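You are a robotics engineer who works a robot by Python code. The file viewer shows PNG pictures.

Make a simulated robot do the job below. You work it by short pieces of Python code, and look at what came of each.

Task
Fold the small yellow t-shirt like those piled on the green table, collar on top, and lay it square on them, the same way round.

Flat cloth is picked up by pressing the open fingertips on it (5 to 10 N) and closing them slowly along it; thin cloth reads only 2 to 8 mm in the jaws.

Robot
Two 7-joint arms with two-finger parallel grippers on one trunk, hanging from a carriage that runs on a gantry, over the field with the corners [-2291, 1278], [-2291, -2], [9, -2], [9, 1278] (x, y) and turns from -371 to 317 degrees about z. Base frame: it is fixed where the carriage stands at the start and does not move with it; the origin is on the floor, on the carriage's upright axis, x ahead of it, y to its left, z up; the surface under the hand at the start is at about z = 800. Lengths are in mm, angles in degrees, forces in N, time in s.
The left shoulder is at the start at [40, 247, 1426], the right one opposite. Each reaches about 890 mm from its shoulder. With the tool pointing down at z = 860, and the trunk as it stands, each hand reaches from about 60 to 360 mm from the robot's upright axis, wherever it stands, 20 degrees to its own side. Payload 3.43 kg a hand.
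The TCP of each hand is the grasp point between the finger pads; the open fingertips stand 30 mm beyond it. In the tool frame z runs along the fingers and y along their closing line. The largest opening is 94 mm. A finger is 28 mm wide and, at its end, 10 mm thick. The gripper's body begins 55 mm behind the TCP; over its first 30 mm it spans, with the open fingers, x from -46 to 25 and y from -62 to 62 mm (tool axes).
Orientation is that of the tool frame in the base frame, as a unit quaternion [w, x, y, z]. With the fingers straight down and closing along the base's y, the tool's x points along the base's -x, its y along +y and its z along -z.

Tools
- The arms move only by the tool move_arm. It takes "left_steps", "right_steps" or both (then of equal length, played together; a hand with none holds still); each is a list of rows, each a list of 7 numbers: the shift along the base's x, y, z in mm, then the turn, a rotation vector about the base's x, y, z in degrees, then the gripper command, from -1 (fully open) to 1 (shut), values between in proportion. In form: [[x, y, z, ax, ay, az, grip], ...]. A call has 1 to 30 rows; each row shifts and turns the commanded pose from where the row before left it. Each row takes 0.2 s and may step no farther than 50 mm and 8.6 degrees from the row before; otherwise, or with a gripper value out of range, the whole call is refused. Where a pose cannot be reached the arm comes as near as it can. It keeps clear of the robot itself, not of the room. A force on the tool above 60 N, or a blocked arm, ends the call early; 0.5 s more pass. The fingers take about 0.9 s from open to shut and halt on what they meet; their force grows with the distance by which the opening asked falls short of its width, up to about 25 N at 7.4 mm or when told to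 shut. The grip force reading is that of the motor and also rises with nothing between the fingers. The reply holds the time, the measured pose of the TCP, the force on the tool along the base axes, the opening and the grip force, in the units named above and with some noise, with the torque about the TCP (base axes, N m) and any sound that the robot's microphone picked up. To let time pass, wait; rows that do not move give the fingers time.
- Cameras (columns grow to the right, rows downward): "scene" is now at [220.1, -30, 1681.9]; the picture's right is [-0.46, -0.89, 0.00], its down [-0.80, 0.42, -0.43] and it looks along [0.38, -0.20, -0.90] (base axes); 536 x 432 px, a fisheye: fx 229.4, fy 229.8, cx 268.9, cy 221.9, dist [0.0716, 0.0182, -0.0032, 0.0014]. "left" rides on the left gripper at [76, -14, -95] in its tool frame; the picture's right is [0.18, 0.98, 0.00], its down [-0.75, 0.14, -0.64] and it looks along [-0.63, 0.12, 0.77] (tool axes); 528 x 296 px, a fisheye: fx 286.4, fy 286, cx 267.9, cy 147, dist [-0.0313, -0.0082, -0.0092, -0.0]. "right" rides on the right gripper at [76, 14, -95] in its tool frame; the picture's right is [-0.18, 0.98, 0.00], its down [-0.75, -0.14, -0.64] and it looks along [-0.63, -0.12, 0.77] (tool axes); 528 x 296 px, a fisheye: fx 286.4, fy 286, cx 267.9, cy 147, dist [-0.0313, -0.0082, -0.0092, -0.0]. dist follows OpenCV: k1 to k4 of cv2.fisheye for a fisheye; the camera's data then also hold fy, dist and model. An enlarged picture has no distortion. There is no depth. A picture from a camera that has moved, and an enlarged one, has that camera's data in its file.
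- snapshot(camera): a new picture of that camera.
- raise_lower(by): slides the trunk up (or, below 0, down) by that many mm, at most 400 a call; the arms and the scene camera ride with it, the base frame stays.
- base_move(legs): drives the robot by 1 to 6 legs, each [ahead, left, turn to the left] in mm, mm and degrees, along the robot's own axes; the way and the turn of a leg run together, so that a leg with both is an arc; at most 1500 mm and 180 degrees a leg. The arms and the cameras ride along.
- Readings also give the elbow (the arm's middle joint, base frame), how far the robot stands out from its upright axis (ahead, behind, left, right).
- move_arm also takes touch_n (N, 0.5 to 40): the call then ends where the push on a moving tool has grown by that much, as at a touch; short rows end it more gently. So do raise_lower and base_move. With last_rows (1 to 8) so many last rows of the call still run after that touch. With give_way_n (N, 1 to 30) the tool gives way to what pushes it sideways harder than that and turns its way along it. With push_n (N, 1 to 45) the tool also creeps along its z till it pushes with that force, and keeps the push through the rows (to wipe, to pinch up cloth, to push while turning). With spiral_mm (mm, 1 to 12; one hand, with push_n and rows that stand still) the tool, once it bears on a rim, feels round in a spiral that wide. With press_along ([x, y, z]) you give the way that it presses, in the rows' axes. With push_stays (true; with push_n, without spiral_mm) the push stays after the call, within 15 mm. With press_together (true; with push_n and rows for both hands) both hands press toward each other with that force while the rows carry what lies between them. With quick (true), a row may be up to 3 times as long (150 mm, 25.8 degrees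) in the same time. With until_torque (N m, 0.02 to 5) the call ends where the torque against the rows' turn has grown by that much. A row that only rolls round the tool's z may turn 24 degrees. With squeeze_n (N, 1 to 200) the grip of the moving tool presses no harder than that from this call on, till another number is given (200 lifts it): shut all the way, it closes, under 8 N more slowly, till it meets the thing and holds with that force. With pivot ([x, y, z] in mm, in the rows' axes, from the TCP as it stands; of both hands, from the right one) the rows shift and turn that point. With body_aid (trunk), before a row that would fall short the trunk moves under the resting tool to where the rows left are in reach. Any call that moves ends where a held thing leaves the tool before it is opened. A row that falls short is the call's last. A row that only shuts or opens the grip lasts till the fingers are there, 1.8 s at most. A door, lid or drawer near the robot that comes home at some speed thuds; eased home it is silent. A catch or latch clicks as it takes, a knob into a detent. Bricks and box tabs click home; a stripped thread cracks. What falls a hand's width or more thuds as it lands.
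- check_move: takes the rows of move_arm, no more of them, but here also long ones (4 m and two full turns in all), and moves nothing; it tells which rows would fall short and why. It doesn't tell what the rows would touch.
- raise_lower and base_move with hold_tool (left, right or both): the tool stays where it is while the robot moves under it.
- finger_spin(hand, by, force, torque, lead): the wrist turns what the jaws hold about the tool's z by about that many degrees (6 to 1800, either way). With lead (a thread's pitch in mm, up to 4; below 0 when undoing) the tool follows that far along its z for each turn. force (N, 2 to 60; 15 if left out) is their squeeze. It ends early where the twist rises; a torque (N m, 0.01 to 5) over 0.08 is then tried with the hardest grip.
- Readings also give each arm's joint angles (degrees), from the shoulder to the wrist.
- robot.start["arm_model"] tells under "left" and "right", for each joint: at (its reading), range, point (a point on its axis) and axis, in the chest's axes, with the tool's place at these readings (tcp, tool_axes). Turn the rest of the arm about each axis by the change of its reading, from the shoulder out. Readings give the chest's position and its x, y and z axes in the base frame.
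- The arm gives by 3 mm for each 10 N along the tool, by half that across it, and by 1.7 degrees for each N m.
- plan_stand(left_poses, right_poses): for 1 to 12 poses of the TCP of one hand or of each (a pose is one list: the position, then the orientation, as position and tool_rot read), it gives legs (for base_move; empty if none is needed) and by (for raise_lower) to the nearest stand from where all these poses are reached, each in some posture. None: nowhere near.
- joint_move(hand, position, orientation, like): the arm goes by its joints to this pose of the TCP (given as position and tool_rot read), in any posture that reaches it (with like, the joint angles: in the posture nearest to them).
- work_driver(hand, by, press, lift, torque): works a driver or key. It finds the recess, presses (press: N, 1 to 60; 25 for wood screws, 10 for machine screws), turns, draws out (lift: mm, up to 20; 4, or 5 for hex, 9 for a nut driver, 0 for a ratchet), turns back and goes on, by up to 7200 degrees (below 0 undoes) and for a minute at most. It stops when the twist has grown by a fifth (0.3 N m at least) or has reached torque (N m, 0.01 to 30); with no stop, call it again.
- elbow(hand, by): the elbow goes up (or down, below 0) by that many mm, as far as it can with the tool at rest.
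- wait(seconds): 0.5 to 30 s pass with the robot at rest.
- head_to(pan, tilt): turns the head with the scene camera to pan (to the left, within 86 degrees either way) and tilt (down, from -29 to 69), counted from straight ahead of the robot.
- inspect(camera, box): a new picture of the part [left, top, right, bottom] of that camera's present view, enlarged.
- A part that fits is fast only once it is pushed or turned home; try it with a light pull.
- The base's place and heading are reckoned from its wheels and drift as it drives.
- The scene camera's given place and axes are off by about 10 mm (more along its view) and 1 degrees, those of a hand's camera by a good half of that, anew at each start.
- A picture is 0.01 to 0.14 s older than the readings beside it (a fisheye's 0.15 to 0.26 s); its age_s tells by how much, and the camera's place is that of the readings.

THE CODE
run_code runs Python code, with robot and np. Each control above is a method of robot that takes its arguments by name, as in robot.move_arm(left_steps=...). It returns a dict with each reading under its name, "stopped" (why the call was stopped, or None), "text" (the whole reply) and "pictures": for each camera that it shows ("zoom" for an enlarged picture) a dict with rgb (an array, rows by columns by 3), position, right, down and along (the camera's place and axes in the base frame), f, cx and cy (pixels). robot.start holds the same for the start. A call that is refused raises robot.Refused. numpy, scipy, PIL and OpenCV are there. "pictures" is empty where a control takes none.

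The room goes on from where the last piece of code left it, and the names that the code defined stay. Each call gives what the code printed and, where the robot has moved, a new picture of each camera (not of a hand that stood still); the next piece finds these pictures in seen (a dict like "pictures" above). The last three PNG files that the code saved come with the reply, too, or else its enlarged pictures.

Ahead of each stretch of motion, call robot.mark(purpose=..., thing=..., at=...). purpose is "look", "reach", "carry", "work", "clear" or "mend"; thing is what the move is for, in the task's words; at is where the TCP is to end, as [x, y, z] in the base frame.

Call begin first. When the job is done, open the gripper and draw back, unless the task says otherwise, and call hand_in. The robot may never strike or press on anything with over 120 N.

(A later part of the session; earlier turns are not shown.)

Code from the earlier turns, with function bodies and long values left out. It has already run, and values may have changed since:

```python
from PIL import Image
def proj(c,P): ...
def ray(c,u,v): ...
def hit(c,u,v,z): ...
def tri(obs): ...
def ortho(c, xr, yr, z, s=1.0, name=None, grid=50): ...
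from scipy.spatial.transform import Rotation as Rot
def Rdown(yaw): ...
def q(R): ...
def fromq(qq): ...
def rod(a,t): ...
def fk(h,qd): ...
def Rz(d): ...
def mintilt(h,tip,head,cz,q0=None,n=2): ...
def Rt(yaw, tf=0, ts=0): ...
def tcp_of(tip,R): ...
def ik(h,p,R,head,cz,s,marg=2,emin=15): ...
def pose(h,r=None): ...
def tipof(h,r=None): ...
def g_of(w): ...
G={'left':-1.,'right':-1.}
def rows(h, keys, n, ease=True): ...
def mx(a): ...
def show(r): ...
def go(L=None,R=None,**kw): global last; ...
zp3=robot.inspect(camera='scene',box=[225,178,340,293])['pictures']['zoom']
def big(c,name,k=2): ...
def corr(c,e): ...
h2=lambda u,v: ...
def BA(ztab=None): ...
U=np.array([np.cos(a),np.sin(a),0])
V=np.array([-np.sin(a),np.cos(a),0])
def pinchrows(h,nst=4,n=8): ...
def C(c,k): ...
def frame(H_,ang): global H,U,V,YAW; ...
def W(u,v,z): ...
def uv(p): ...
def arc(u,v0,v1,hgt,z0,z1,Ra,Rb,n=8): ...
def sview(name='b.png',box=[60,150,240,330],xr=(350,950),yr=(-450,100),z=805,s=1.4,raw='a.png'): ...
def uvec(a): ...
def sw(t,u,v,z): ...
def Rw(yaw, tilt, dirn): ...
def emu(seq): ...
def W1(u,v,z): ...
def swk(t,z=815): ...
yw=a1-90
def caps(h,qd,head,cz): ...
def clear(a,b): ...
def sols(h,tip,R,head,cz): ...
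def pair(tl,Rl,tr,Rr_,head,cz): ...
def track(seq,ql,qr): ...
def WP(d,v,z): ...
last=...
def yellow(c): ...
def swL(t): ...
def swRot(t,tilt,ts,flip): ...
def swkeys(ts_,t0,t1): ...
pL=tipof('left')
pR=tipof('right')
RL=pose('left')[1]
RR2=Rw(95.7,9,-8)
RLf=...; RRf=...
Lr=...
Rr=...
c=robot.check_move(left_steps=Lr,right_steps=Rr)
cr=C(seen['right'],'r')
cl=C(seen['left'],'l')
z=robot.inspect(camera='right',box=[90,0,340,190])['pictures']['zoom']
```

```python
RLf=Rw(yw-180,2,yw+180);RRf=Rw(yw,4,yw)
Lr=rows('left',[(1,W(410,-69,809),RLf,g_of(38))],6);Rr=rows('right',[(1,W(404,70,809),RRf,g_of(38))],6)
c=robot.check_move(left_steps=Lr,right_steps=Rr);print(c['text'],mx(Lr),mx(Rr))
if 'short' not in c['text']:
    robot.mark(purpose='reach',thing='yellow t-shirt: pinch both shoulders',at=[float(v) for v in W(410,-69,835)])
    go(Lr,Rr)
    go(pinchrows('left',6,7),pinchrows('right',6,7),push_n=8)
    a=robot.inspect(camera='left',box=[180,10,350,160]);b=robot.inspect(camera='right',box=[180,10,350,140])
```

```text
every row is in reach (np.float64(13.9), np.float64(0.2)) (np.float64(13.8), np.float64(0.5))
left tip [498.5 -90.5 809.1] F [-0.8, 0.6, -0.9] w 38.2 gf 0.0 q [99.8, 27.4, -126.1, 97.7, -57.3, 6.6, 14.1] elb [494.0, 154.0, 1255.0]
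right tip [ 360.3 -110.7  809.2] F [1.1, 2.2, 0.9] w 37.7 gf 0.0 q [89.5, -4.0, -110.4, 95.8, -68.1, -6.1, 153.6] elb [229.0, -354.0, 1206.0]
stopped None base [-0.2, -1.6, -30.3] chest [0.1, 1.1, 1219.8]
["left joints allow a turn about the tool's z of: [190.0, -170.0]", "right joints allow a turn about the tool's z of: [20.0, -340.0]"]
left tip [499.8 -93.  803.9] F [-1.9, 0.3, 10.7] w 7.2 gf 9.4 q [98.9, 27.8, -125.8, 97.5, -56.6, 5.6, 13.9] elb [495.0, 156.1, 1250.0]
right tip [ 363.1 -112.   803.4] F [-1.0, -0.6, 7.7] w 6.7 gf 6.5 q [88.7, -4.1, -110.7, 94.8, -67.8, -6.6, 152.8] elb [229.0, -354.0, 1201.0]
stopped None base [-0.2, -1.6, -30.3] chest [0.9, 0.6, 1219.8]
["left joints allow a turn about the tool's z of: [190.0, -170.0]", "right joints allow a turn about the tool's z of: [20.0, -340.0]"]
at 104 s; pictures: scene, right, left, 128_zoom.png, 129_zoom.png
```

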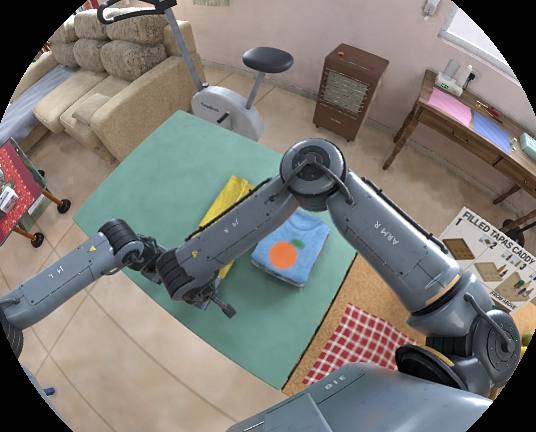

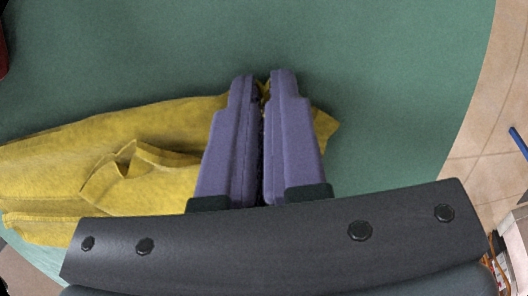

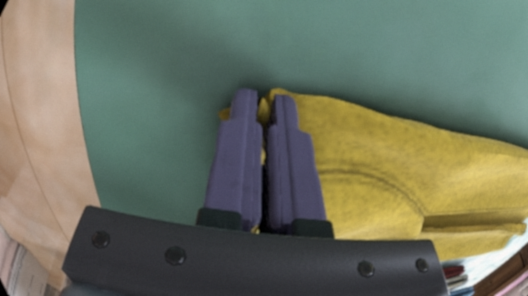

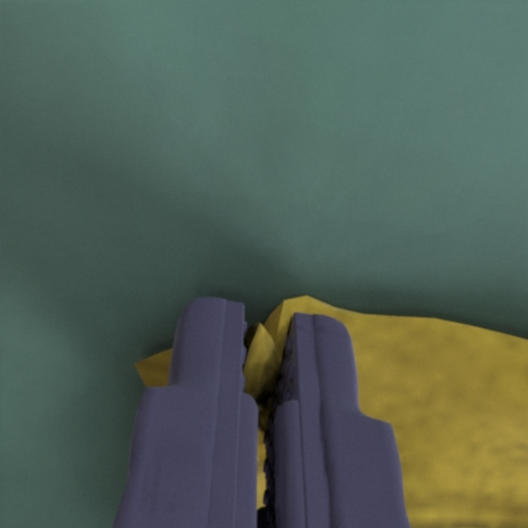

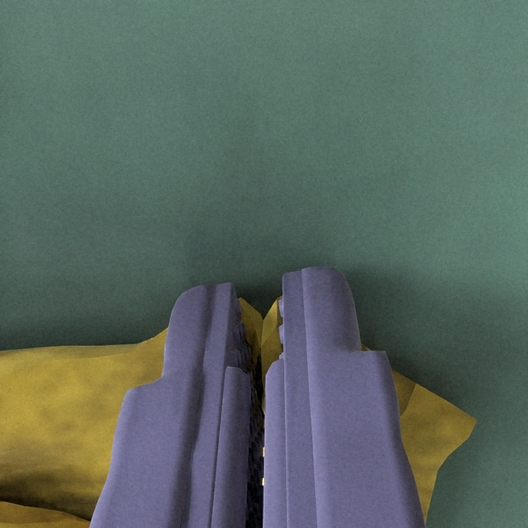

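```python
z=robot.inspect(camera='scene',box=[200,160,290,250])['pictures']['zoom']
ortho(C(z,'s'),(330,600),(-560,-300),803,2,'a.png')
gL=uv(tipof('left'));gR=uv(tipof('right'));print(gL,gR,uv(hit(C(seen['right'],'r'),340,122,803)))
path=[(0.2,-10,826),(0.5,-50,872),(0.8,-100,900),(1,-135,906)]
kl=[(t,W(gL[0]+du,gL[1],zz_),RLf,1) for t,du,zz_ in path];kr=[(t,W(gR[0]+du,gR[1]+1,zz_),Rw(yw,4+3*t,yw),1) for t,du,zz_ in path]
Lr=rows('left',kl,13);Rr=rows('right',kr,13)
c=robot.check_move(left_steps=Lr,right_steps=Rr);print(c['text'],mx(Lr),mx(Rr))
_=track([('mid',hd,1220,kl[-1][1],kl[-1][2],kr[-1][1],kr[-1][2]) for hd in (-30,-42,-54)]+[('end',-54,1220,W(70,-69,825),Rw(yw-180,10,-60),W(72,70,825),Rw(yw,10,-30))],last['left_joint angles'],last['right_joint angles'])
if 'short' not in c['text']:
    robot.mark(purpose='work',thing='yellow t-shirt: fold the collar half over onto the hem',at=[float(v) for v in W(70,-69,855)])
    go(Lr,Rr)
```

```text
(np.float64(407.0), np.float64(-70.5)) (np.float64(401.6), np.float64(67.3)) (np.float64(437.4), np.float64(43.1))
every row is in reach (np.float64(21.5), np.float64(0.3)) (np.float64(21.4), np.float64(0.3))
mid -30 1220 L 0.0 [105, 8, -121, 74, -65, 24, 13] 1294 R 0.0 [101, 17, -106, 106, -70, 1, 142] 1272 clr 59
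mid -42 1220 L 0.0 [108, 26, -122, 90, -65, 18, 21] 1302 R 0.0 [100, 3, -106, 94, -69, 5, 134] 1274 clr 62
mid -54 1220 L 0.0 [112, 45, -125, 103, -67, 13, 25] 1302 R 0.0 [100, -12, -106, 82, -68, 9, 125] 1271 clr 61
end -54 1220 L 0.0 [95, 15, -127, 61, -53, 14, 22] 1233 R 0.0 [92, -8, -118, 57, -59, 10, 99] 1215 clr 39
left tip [ 510.7 -224.5  901.4] F [-1.0, 1.0, -1.2] w 6.5 gf 7.4 q [103.9, 7.6, -119.3, 73.8, -67.5, 23.0, 12.6] elb [455.0, 43.0, 1286.0]
right tip [ 373.2 -245.7  902.2] F [0.7, 4.4, -2.6] w 5.8 gf 4.4 q [99.7, 17.7, -105.6, 105.6, -70.9, 0.6, 141.8] elb [159.0, -461.0, 1267.0]
stopped None base [-0.2, -1.6, -30.3] chest [-0.0, 1.2, 1219.1]
["left joints allow a turn about the tool's z of: [200.0, -160.0]", "right joints allow a turn about the tool's z of: [30.0, -330.0]"]
at 107 s; pictures: scene, right, left, a.png
```

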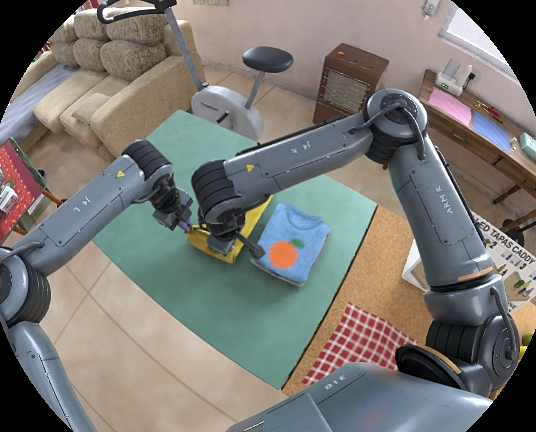

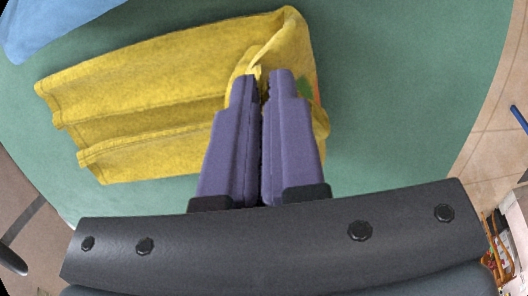

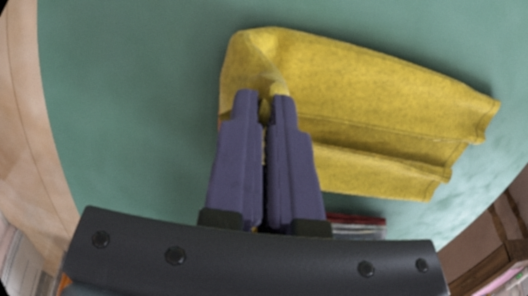

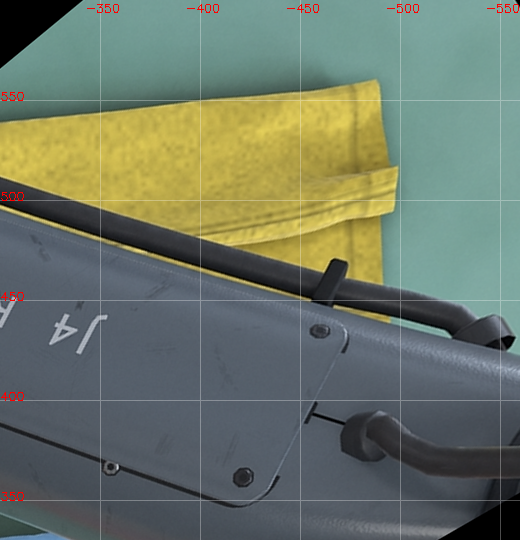

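```python
cr=C(seen['right'],'r');cl=C(seen['left'],'l')
print('hem',uv(hit(cr,35,87,806)),uv(hit(cl,500,103,806)),'roll',uv(hit(cr,303,14,820)),uv(hit(cl,232,35,820)))
last=robot.base_move(legs=[[0,0,-24]],hold_tool='both');show(last)
```

```text
hem (np.float64(12.5), np.float64(81.5)) (np.float64(6.0), np.float64(-80.5)) roll (np.float64(297.5), np.float64(78.4)) (np.float64(301.3), np.float64(-76.8))
left tip [ 510.9 -226.1  901.7] F [-1.1, -0.9, -0.9] w 6.5 gf 7.1 q [110.3, 45.2, -123.1, 102.4, -68.9, 12.3, 24.6] elb [548.0, 42.0, 1293.0]
right tip [ 372.7 -245.6  902.2] F [1.6, 0.1, -1.6] w 5.8 gf 4.6 q [99.7, -11.3, -105.4, 82.3, -68.1, 8.0, 125.5] elb [91.0, -381.0, 1266.0]
stopped None base [0.1, 3.5, -54.0] chest [-0.0, 1.2, 1219.4]
at 111 s; pictures: scene
```

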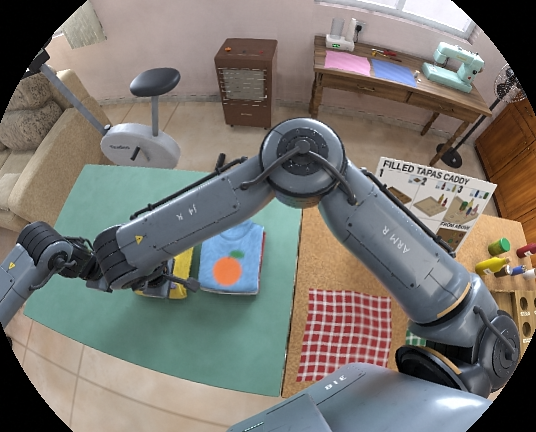

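```python
RLe=Rw(yw-180,6,-50);RRe=Rw(yw,9,-20)
kl=[(0.35,W(195,-70,900),RLf,1),(0.65,W(120,-69,875),RLe,1),(0.87,W(72,-68,845),RLe,1),(1,W(57,-68,826),RLe,1)]
kr=[(0.35,W(195,69,900),Rw(yw,8,0),1),(0.65,W(122,70,875),RRe,1),(0.87,W(77,71,845),RRe,1),(1,W(63,71,826),RRe,1)]
Lr=rows('left',kl,17);Rr=rows('right',kr,17)
c=robot.check_move(left_steps=Lr,right_steps=Rr);print(c['text'],mx(Lr),mx(Rr))
if 'short' not in c['text']:
    go(Lr,Rr)
    zz=sview(box=[100,190,280,330],xr=(100,650),yr=(-580,-100),raw='a.png',z=815,s=1.6)
```

```text
every row is in reach (np.float64(20.2), np.float64(1.8)) (np.float64(20.0), np.float64(0.8))
left tip [ 532.  -441.4  825.7] F [-1.0, 1.3, 0.7] w 6.5 gf 7.1 q [91.7, 7.6, -125.4, 45.2, -60.3, 21.2, 14.4] elb [438.0, -151.0, 1212.0]
right tip [ 393.4 -448.8  826.1] F [1.4, 1.8, 0.3] w 5.9 gf 4.9 q [92.0, -8.3, -120.0, 53.7, -58.1, 14.3, 97.9] elb [79.0, -400.0, 1216.0]
stopped None base [0.1, 3.5, -54.0] chest [0.1, 1.3, 1219.7]
["left joints allow a turn about the tool's z of: [200.0, -190.0]", "right joints allow a turn about the tool's z of: [170.0, -290.0]"]
at 115 s; pictures: scene, right, left, a.png, b.png
```

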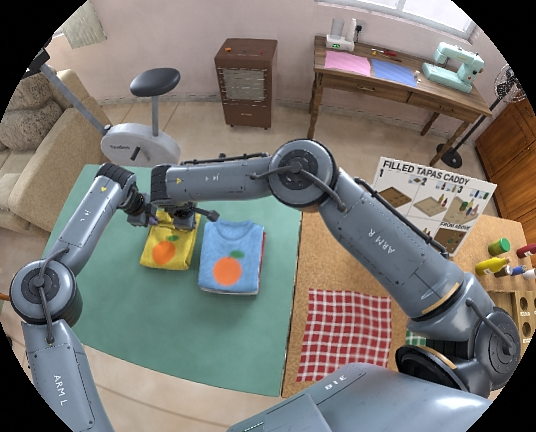

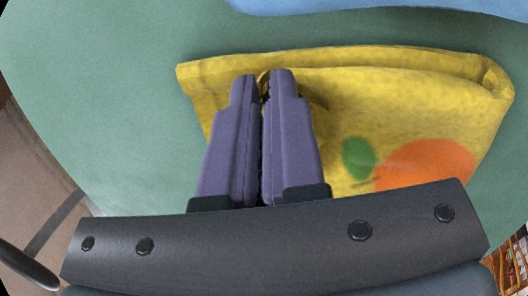

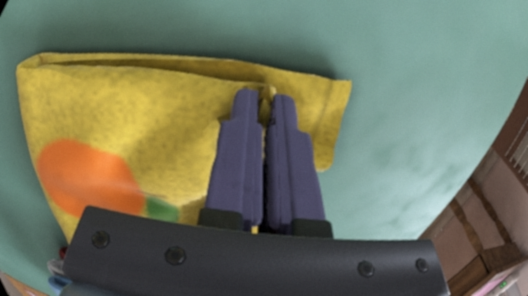

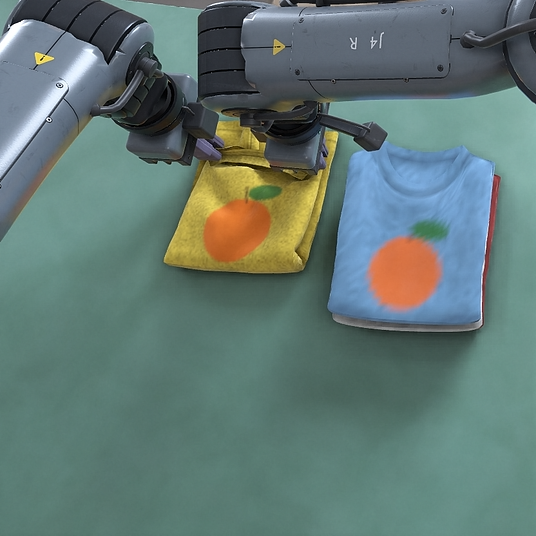

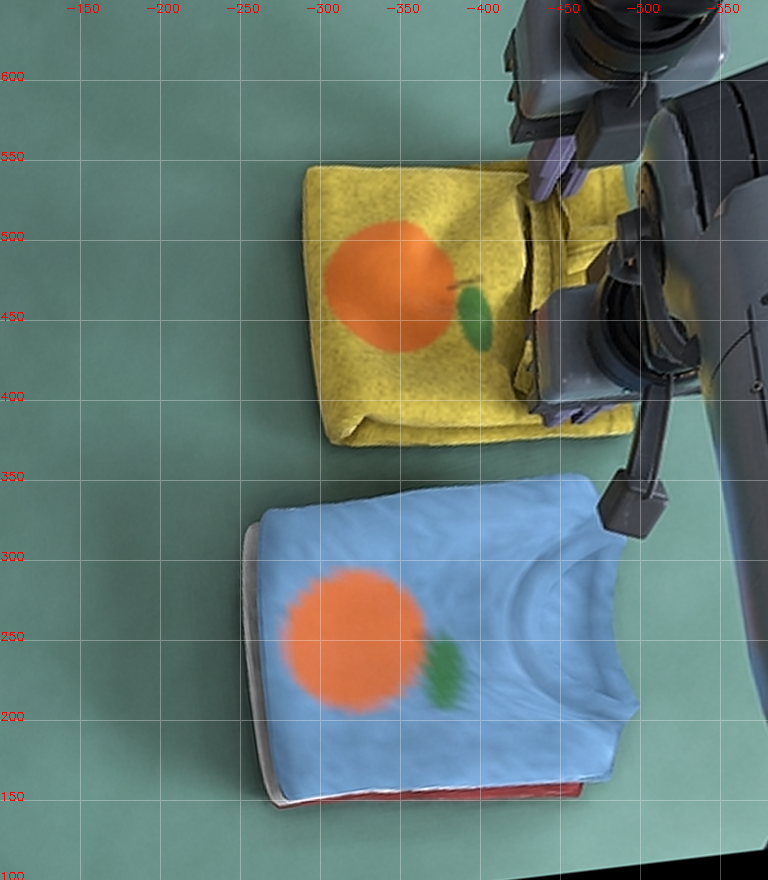

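```python
pL=tipof('left');pR=tipof('right');RL=pose('left')[1];RR=pose('right')[1]
RL2=Rw(yw-180,12,-60);RR2=Rw(yw,13,-35)
Lr=rows('left',[(0.12,pL+[0,0,-7],RL,1),(0.4,pL+[0,0,-8]-4*U,RL,g_of(26)),(0.8,pL+[0,0,-9]-58*U,RL2,g_of(26)),(1,pL+[0,0,40]-62*U,RL2,g_of(30))],17,ease=False)
Rr=rows('right',[(0.12,pR+[0,0,-7],RR,1),(0.4,pR+[0,0,-8]-4*U,RR,g_of(26)),(0.8,pR+[0,0,-9]-62*U,RR2,g_of(26)),(1,pR+[0,0,40]-66*U,RR2,g_of(30))],17,ease=False)
for a in (Lr,Rr):
    for i in range(2,14): a[i][6]=g_of(26)
c=robot.check_move(left_steps=Lr,right_steps=Rr);print(c['text'],mx(Lr),mx(Rr))
if 'short' not in c['text']:
    robot.mark(purpose='clear',thing='yellow t-shirt: let go of the shoulders',at=[float(v) for v in pL+[0,0,70]-62*U])
    go(Lr,Rr)
    zz=sview(box=[120,190,240,290],xr=(300,620),yr=(-560,-240),raw='a.png',z=815,s=2)
```

```text
every row is in reach (np.float64(19.8), np.float64(1.0)) (np.float64(19.8), np.float64(0.8))
left tip [ 537.7 -503.2  866. ] F [-0.6, -0.3, -0.4] w 29.6 gf 0.1 q [91.7, -0.5, -127.1, 30.9, -58.6, 24.9, 11.9] elb [399.0, -178.0, 1210.0]
right tip [ 399.4 -514.6  866.3] F [2.6, 2.0, -2.9] w 29.9 gf 0.1 q [95.9, -6.9, -122.8, 49.8, -56.5, 16.5, 94.3] elb [73.0, -406.0, 1236.0]
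stopped None base [0.1, 3.5, -54.0] chest [-0.2, 1.3, 1218.6]
["left joints allow a turn about the tool's z of: [200.0, -170.0]", "right joints allow a turn about the tool's z of: [250.0, -280.0]"]
at 120 s; pictures: scene, right, left, a.png, b.png
```

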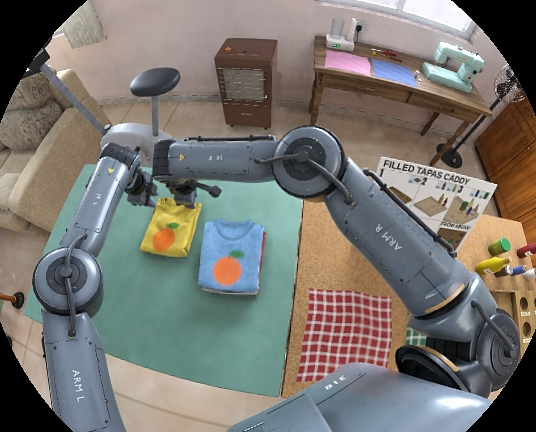

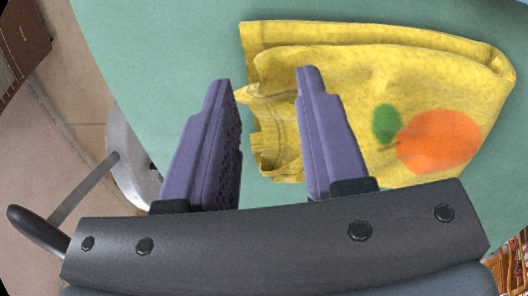

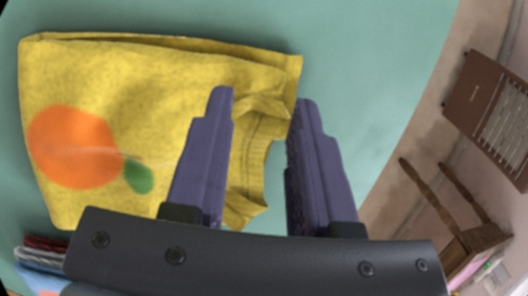

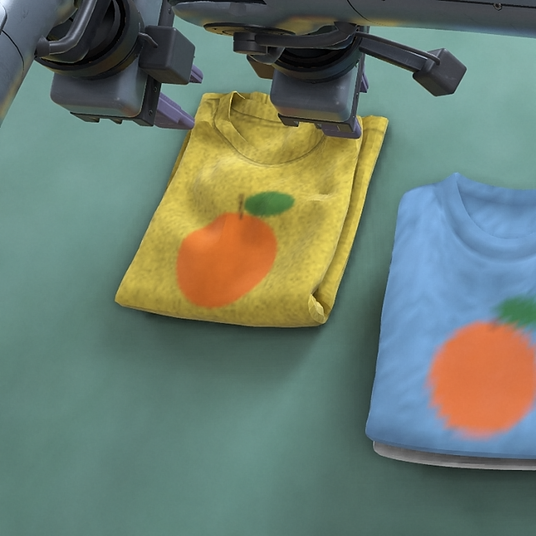

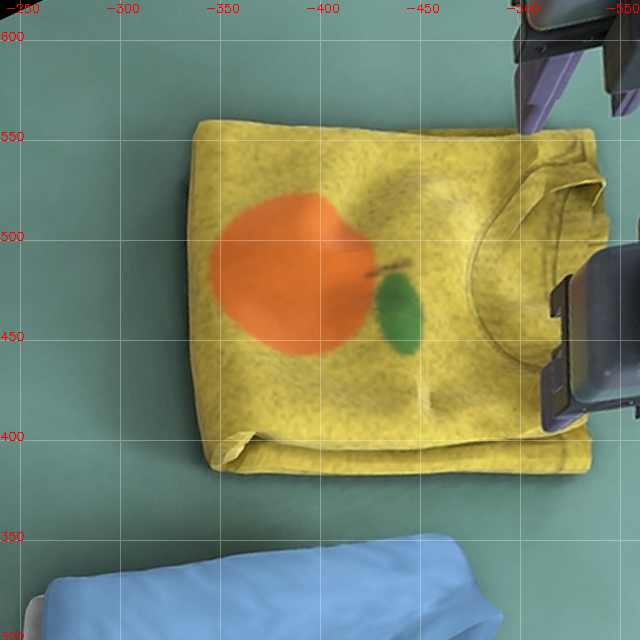

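```python
cr=C(seen['right'],'r');cl=C(seen['left'],'l');cs=C(zz,'s')
print('stem',tri([(cr,383,147),(cl,138,159),(cs,241,205)]));print('leaf',tri([(cr,386,124),(cl,138,176),(cs,269,203)]))
frame((471,-537),91.5)
RLg=Rw(-178.5,9,-88.5);RRg=Rot.from_euler('y',-3,degrees=True)*Rw(1.5,9,-88.5)
Lr=rows('left',[(1,W(187,-66,868),RLg,g_of(46))],9);Rr=rows('right',[(1,W(184,58,868),RRg,g_of(46))],9)
print(W(187,-66,868),W(184,58,868))
c=robot.check_move(left_steps=Lr,right_steps=Rr);print(c['text'],mx(Lr),mx(Rr))
if 'short' not in c['text']:
    robot.mark(purpose='reach',thing='folded yellow t-shirt: its folded edge',at=[float(v) for v in W(190,-66,838)])
    go(Lr,Rr)
```

```text
stem (array([ 476.61119654, -434.16571084,  831.9029494 ]), [np.float64(1.9444317298699179), np.float64(3.628768349817024), np.float64(4.931090665066283)])
leaf (array([ 456.15443112, -436.40608025,  828.20119133]), [np.float64(0.9604167260165071), np.float64(0.47787182318766985), np.float64(1.0065428864794415)])
[ 532.08229411 -348.33640164  868.        ] [ 408.20331666 -354.58131521  868.        ]
every row is in reach (np.float64(21.9), np.float64(1.1)) (np.float64(23.0), np.float64(1.2))
left tip [ 532.5 -347.8  867.9] F [-1.2, -0.2, -2.0] w 44.7 gf 0.0 q [98.8, 33.8, -116.2, 81.7, -61.2, 8.1, 15.1] elb [530.0, -30.0, 1251.0]
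right tip [ 408.5 -354.5  867.6] F [1.5, 1.4, -2.4] w 45.9 gf 0.0 q [96.9, -19.7, -116.8, 56.5, -69.5, 11.8, 113.0] elb [119.0, -343.0, 1243.0]
stopped None base [0.1, 3.5, -54.0] chest [0.1, 1.5, 1219.5]
["left joints allow a turn about the tool's z of: [200.0, -170.0]", "right joints allow a turn about the tool's z of: [70.0, -290.0]"]
at 123 s; pictures: scene, right, left
```

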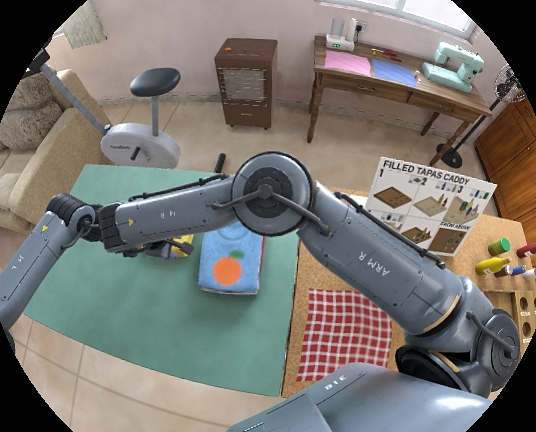

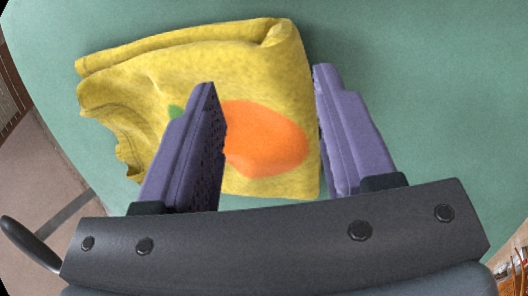

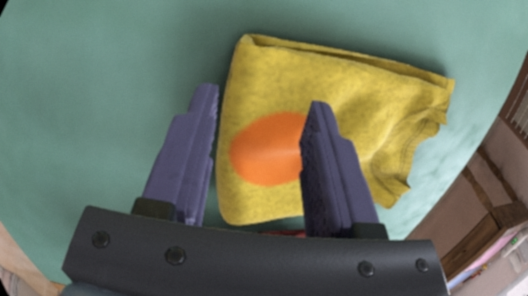

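```python
cr=C(seen['right'],'r');cl=C(seen['left'],'l')
for u_,v_ in [(291,20),(301,40),(307,60),(313,95),(319,160),(318,198)]: print('R',hit(cr,u_,v_,812).round(1),uv(hit(cr,u_,v_,812)))
for u_,v_ in [(243,34),(233,55),(227,80),(220,120),(215,190),(225,220)]: print('L',hit(cl,u_,v_,812).round(1),uv(hit(cl,u_,v_,812)))
ortho(cr,(340,600),(-560,-300),815,2.2,'a.png');ortho(cl,(340,600),(-560,-300),815,2.2,'b.png')
z=robot.inspect(camera='right',box=[60,0,330,200])['pictures']['zoom'];Image.fromarray(z['rgb']).save('c.png')
```

```text
R [ 389.6 -344.3  812. ] (np.float64(194.7), np.float64(76.3))
R [ 403.8 -339.8  812. ] (np.float64(198.9), np.float64(62.0))
R [ 418.6 -337.4  812. ] (np.float64(200.9), np.float64(47.2))
R [ 446.6 -335.6  812. ] (np.float64(202.0), np.float64(19.1))
R [ 513.3 -334.4  812. ] (np.float64(201.4), np.float64(-47.6))
R [ 568.7 -337.   812. ] (np.float64(197.3), np.float64(-102.9))
L [ 554.4 -339.1  812. ] (np.float64(195.6), np.float64(-88.5))
L [ 539.1 -335.2  812. ] (np.float64(199.9), np.float64(-73.3))
L [ 520.2 -333.9  812. ] (np.float64(201.7), np.float64(-54.5))
L [ 486.5 -333.1  812. ] (np.float64(203.5), np.float64(-20.8))
L [ 407.5 -336.1  812. ] (np.float64(202.5), np.float64(58.2))
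L [ 358.9 -350.1  812. ] (np.float64(189.7), np.float64(107.2))
at 123 s; pictures: a.png, b.png, c.png
```

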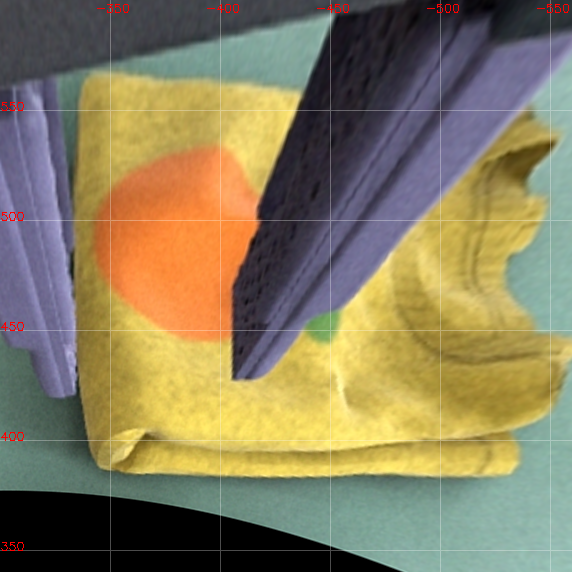

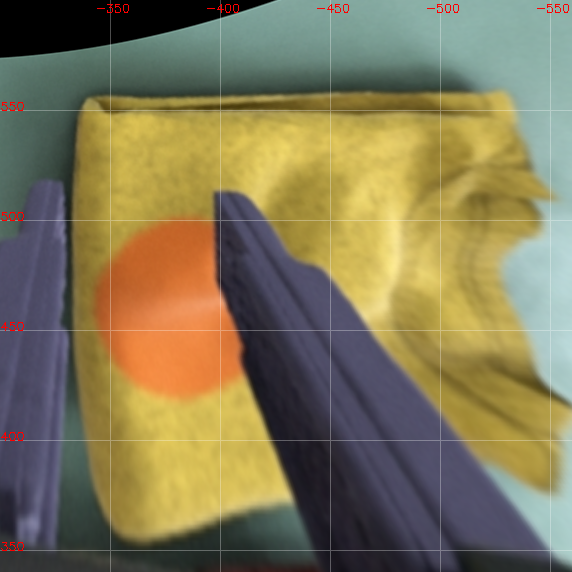

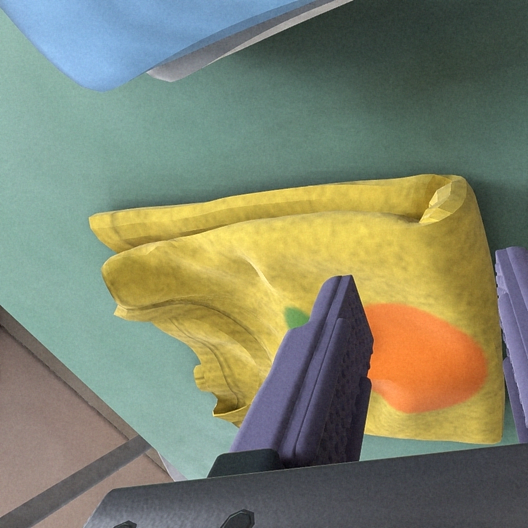

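```python
Lr=rows('left',[(1,W(185,-66,812),RLg,g_of(46))],6);Rr=rows('right',[(1,W(184,59,812),RRg,g_of(46))],6)
c=robot.check_move(left_steps=Lr,right_steps=Rr);print(c['text'],mx(Lr),mx(Rr))
if 'short' not in c['text']:
    go(Lr,Rr)
    a=robot.inspect(camera='left',box=[150,10,380,180]);b=robot.inspect(camera='right',box=[150,0,380,170])
```

```text
every row is in reach (np.float64(11.7), np.float64(0.0)) (np.float64(11.6), np.float64(0.0))
left tip [ 532.1 -351.3  812.8] F [1.7, 0.2, -0.8] w 44.7 gf 0.0 q [92.6, 31.7, -117.0, 77.2, -56.7, 5.9, 13.3] elb [526.0, -42.0, 1219.0]
right tip [ 407.4 -355.4  812.8] F [0.2, 0.5, -0.2] w 46.0 gf 0.5 q [90.3, -21.4, -120.4, 51.6, -66.0, 9.2, 111.4] elb [123.0, -336.0, 1206.0]
stopped None base [0.1, 3.5, -54.0] chest [0.1, 1.1, 1219.6]
["left joints allow a turn about the tool's z of: [200.0, -170.0]", "right joints allow a turn about the tool's z of: [80.0, -290.0]"]
at 124 s; pictures: scene, right, left, 151_zoom.png, 152_zoom.png
```

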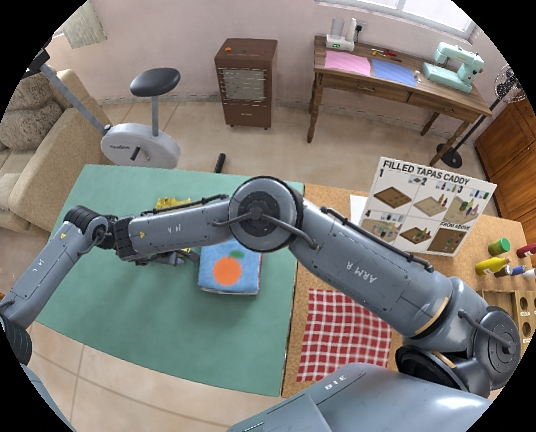

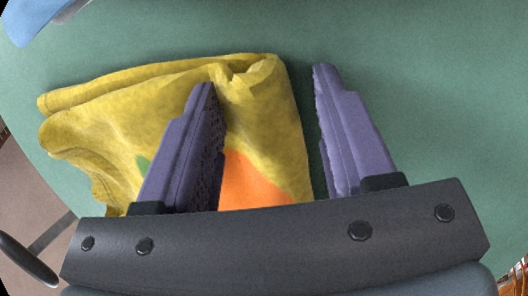

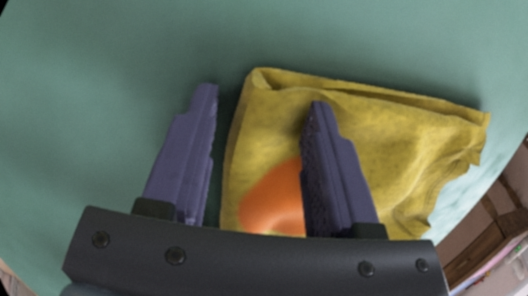

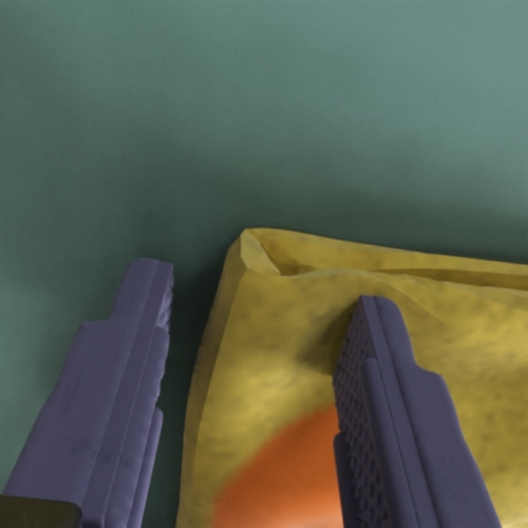

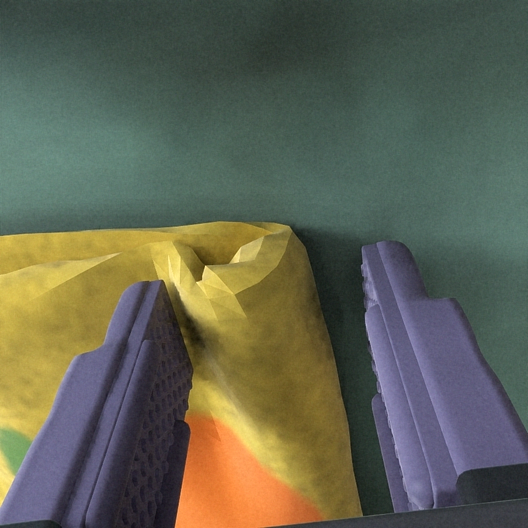

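```python
go(pinchrows('left',6,8),pinchrows('right',6,8),push_n=7)
a=robot.inspect(camera='left',box=[150,10,380,180]);b=robot.inspect(camera='right',box=[150,0,380,170])
```

```text
left tip [ 533.9 -357.   807.3] F [1.1, 1.2, 2.7] w 16.1 gf 2.6 q [91.7, 31.5, -116.7, 76.3, -55.6, 5.3, 12.8] elb [525.0, -44.0, 1214.0]
right tip [ 409.9 -360.1  807.9] F [0.4, 1.3, 4.2] w 16.4 gf 2.3 q [89.5, -21.9, -120.9, 50.4, -65.8, 8.3, 111.3] elb [125.0, -334.0, 1201.0]
stopped stopped in row 11 (right hand): the held thing left the tool; the commanded pose is now the measured one base [0.1, 3.5, -54.0] chest [0.6, 0.5, 1219.4]
["left joints allow a turn about the tool's z of: [200.0, -180.0]", "right joints allow a turn about the tool's z of: [80.0, -290.0]", 'stopped in row 11 (right hand): the held thing left the tool; the commanded pose is now the measured one']
at 128 s; pictures: scene, right, left, 155_zoom.png, 156_zoom.png
```

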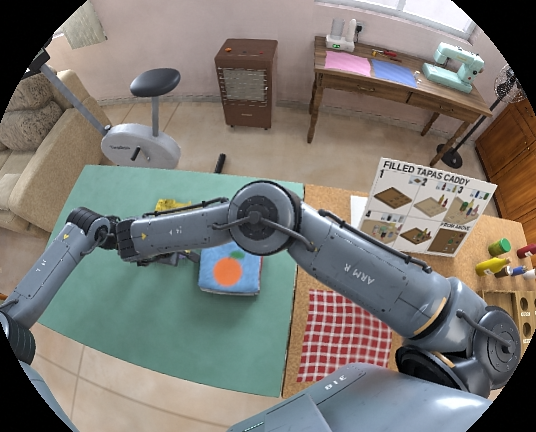

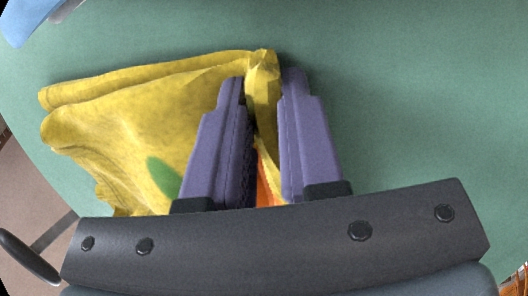

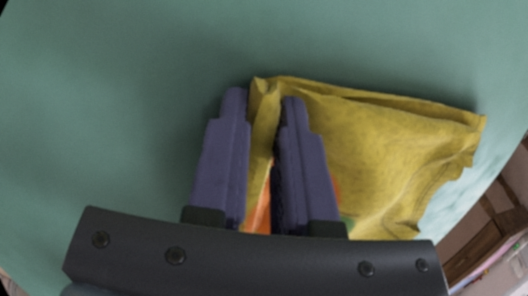

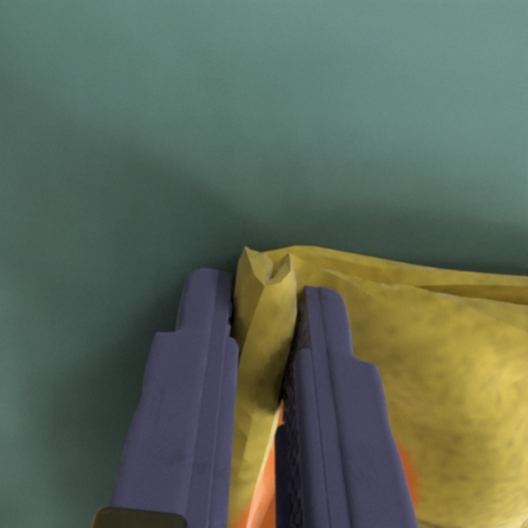

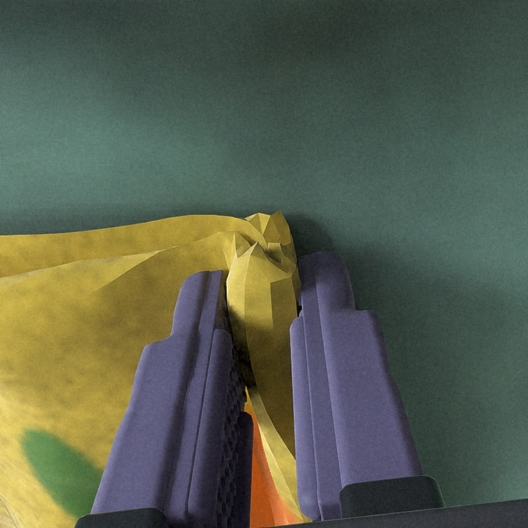

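```python
G['left']=G['right']=g_of(16)
go(pinchrows('left',0,3),pinchrows('right',0,3))
a=robot.inspect(camera='left',box=[150,10,380,180]);b=robot.inspect(camera='right',box=[150,0,380,170])
```

```text
left tip [ 533.9 -356.1  808. ] F [0.5, 0.5, 1.3] w 11.3 gf 1.8 q [91.8, 31.4, -116.7, 76.3, -56.0, 5.2, 13.0] elb [525.0, -44.0, 1215.0]
right tip [ 410.  -359.2  809.1] F [-0.2, 0.7, 3.1] w 11.2 gf 3.6 q [89.7, -21.6, -120.6, 51.1, -65.7, 7.8, 111.7] elb [124.0, -335.0, 1202.0]
stopped stopped in row 1 (left hand): the held thing left the tool; the commanded pose is now the measured one base [0.1, 3.5, -54.0] chest [0.4, 1.0, 1219.5]
["left joints allow a turn about the tool's z of: [200.0, -180.0]", "right joints allow a turn about the tool's z of: [90.0, -290.0]", 'stopped in row 1 (left hand): the held thing left the tool; the commanded pose is now the measured one']
at 130 s; pictures: scene, right, left, 159_zoom.png, 160_zoom.png
```

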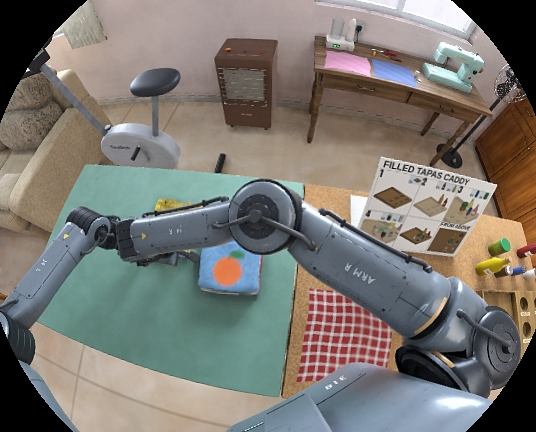

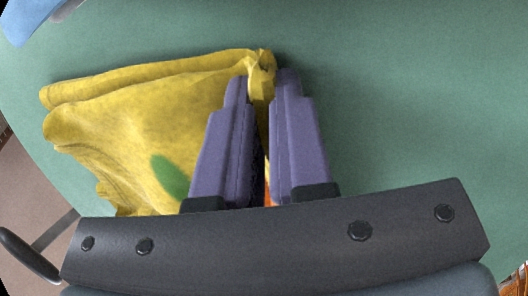

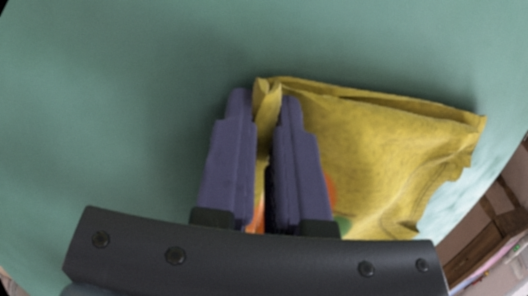

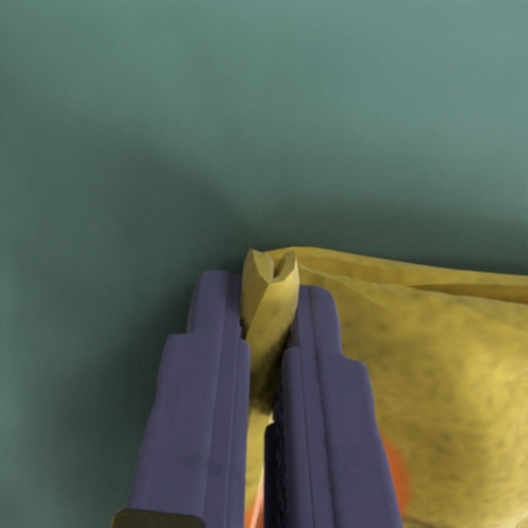

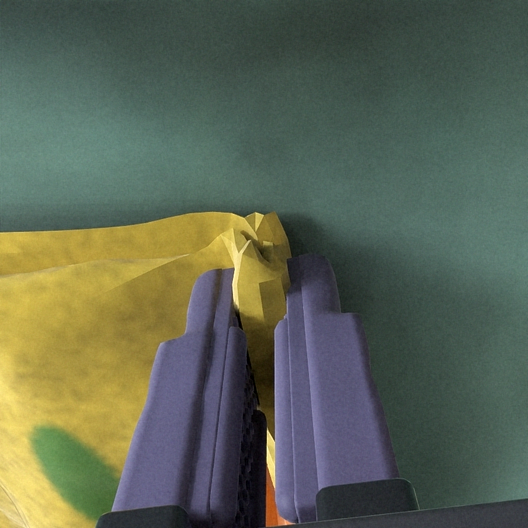

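```python
go([[0,0,0,0,0,0,1.]]*3,[[0,0,0,0,0,0,1.]]*3)
```

```text
left tip [ 533.5 -356.2  808.5] F [0.8, 0.0, 0.9] w 8.2 gf 18.6 q [91.8, 31.5, -116.6, 76.5, -55.9, 5.0, 13.1] elb [525.0, -44.0, 1215.0]
right tip [ 409.7 -359.2  809.7] F [-0.8, 0.6, 0.9] w 8.0 gf 19.1 q [89.8, -21.3, -120.4, 51.3, -65.6, 7.9, 111.6] elb [123.0, -336.0, 1203.0]
stopped None base [0.1, 3.5, -54.0] chest [0.4, 0.9, 1219.6]
["left joints allow a turn about the tool's z of: [200.0, -180.0]", "right joints allow a turn about the tool's z of: [90.0, -290.0]"]
at 131 s; pictures: scene, right, left
```

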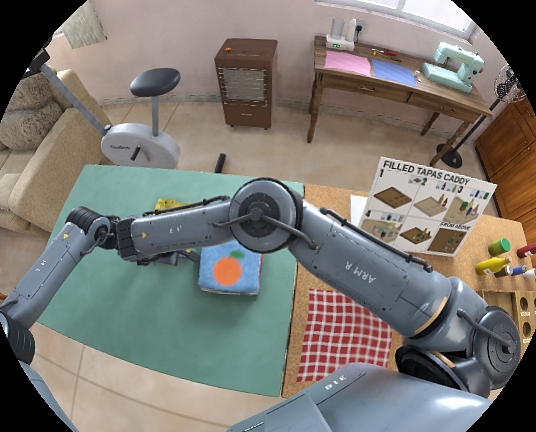

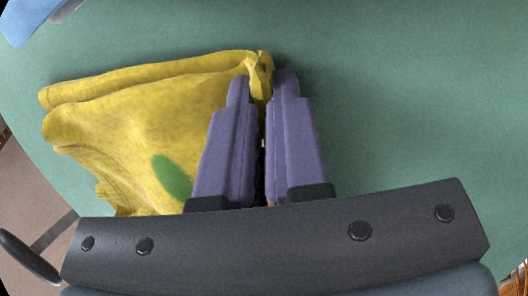

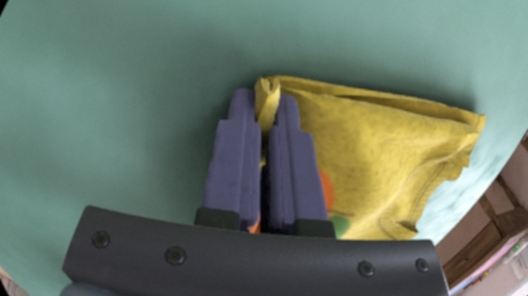

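```python
ortho(C(zp3,'s'),(110,380),(-520,-220),862,2.4,'a.png',grid=25)
z=robot.inspect(camera='scene',box=[185,205,285,305])['pictures']['zoom']
ortho(C(z,'s'),(110,380),(-520,-220),862,2.4,'b.png',grid=25)
UP,VP=uvec(95.5);PH=np.array([231.5,-267,0.])
def WP(d,v,z): return PH-d*UP+v*VP+[0,0,z]
def RP(hand,tilt,lat=0):
    return Rot.from_euler('z',5.5,degrees=True)*Rot.from_euler('y',-lat,degrees=True)*Rw(-180 if hand=='l' else 0,tilt,-90)
pL=tipof('left');pR=tipof('right');hs=np.linalg.norm((pL-pR)[:2])/2;print(hs)
seq=[('peel',-54,1220,pL+[0,-105,115],RLg,pR+[0,-105,115],RRg),('up',-54,1370,pL+[0,-105,265],RLg,pR+[0,-105,265],RRg),
('over',-54,1370,WP(232,-hs,1072),RP('l',8),WP(232,hs,1072),RP('r',8,3)),('d1',-54,1370,WP(205,-hs,1015),RP('l',10),WP(205,hs,1015),RP('r',10,3)),('d2',-54,1370,WP(135,-hs,965),RP('l',18),WP(135,hs,965),RP('r',18,3)),('d3',-54,1370,WP(22,-hs,882),RP('l',32),WP(22,hs,882),RP('r',32,3))]
_=track(seq,last['left_joint angles'],last['right_joint angles'])
print(emu([s[1:] for s in seq]))
```

```text
61.899169359277295
peel -54 1220 L 0.0 [100, 11, -121, 48, -65, 25, 8] 1264 R 0.0 [101, -18, -123, 42, -70, 24, 98] 1262 clr 13
up -54 1370 L 0.0 [100, 11, -120, 48, -65, 25, 8] 1413 R 0.0 [101, -18, -123, 42, -70, 24, 98] 1413 clr 13
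over -54 1370 L 0.0 [100, -1, -110, 64, -70, 13, 37] 1419 R 0.0 [112, 24, -122, 101, -64, 7, 106] 1474 clr 29
d1 -54 1370 L 0.0 [95, 4, -111, 75, -64, 4, 41] 1390 R 0.0 [106, 22, -124, 104, -61, -2, 111] 1445 clr 32
d2 -54 1370 L 0.0 [91, 17, -114, 98, -55, -16, 48] 1364 R 0.0 [100, 12, -125, 112, -64, -18, 129] 1413 clr 37
d3 -54 1370 L 0.0 [82, 31, -131, 117, -20, -47, 31] 1305 R 0.0 [84, -17, -133, 105, -81, -31, 163] 1315 clr 23
every row is in reach
at 131 s; pictures: scene, a.png, b.png
```

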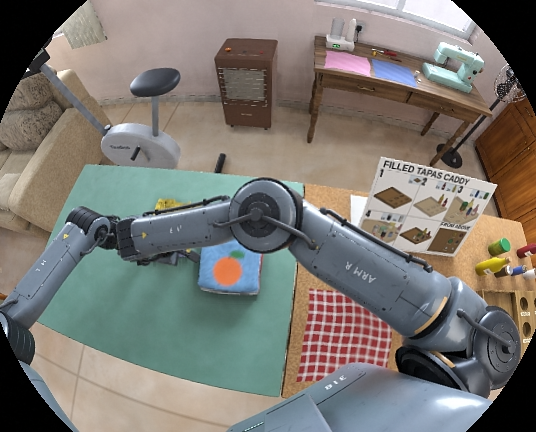

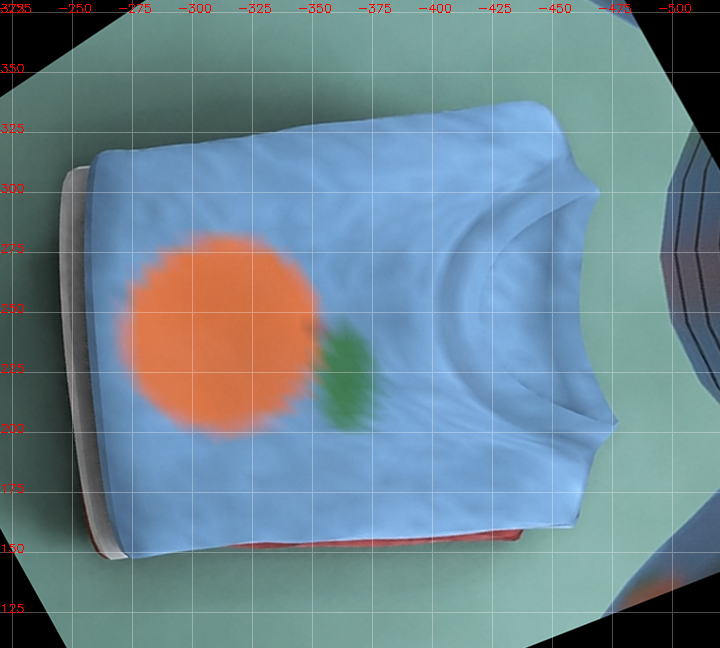

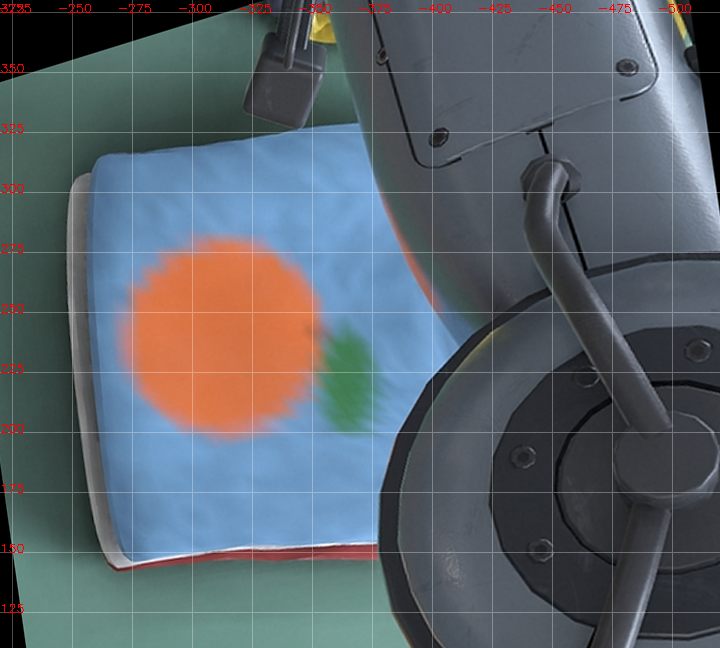

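```python
RLh=Rw(-178.5,5,-88.5);RRh=Rot.from_euler('y',-5,degrees=True)*Rw(1.5,5,-88.5)
Lr=rows('left',[(0.25,pL+[0,-15,28],RLg,1),(1,pL+[-3,-100,118],RLh,1)],11);Rr=rows('right',[(0.25,pR+[0,-15,27],RRg,1),(1,pR+[-4,-100,117],RRh,1)],11)
c=robot.check_move(left_steps=Lr,right_steps=Rr);print(c['text'],mx(Lr),mx(Rr))
if 'short' not in c['text']:
    robot.mark(purpose='carry',thing='folded yellow t-shirt onto the pile',at=[float(v) for v in WP(20,-hs,908)])
    go(Lr,Rr)
    if not last['stopped']:
        last=robot.raise_lower(by=150);show(last)
        z=robot.inspect(camera='scene',box=[90,140,290,320])['pictures']['zoom'];Image.fromarray(z['rgb']).save('a.png')
```

```text
every row is in reach (np.float64(18.9), np.float64(0.6)) (np.float64(18.9), np.float64(0.7))
left tip [ 529.8 -455.8  925.3] F [-1.7, 0.9, -1.5] w 8.1 gf 18.6 q [98.6, 6.1, -120.7, 39.7, -71.4, 28.0, 3.0] elb [428.0, -156.0, 1255.0]
right tip [ 405.8 -458.8  924.7] F [-0.6, 3.6, -2.8] w 7.8 gf 18.1 q [99.9, -13.9, -117.0, 44.8, -70.9, 21.7, 96.3] elb [99.0, -371.0, 1261.0]
stopped None base [0.1, 3.5, -54.0] chest [0.0, 1.2, 1219.5]
["left joints allow a turn about the tool's z of: [200.0, -180.0]", "right joints allow a turn about the tool's z of: [90.0, -300.0]"]
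left tip [ 529.5 -455.5 1074.8] F [0.4, -0.1, -1.0] w 8.1 gf 18.6 q [99.1, 6.3, -121.5, 40.9, -70.6, 28.5, 4.0] elb [430.0, -155.0, 1407.0]
right tip [ 405.1 -458.8 1074.7] F [1.9, 1.6, -2.9] w 7.8 gf 17.9 q [100.8, -13.5, -118.3, 46.5, -69.4, 22.7, 97.9] elb [97.0, -373.0, 1415.0]
stopped None base [0.1, 3.5, -54.0] chest [-0.1, 1.3, 1369.0]
at 137 s; pictures: scene, right, left, a.png
```

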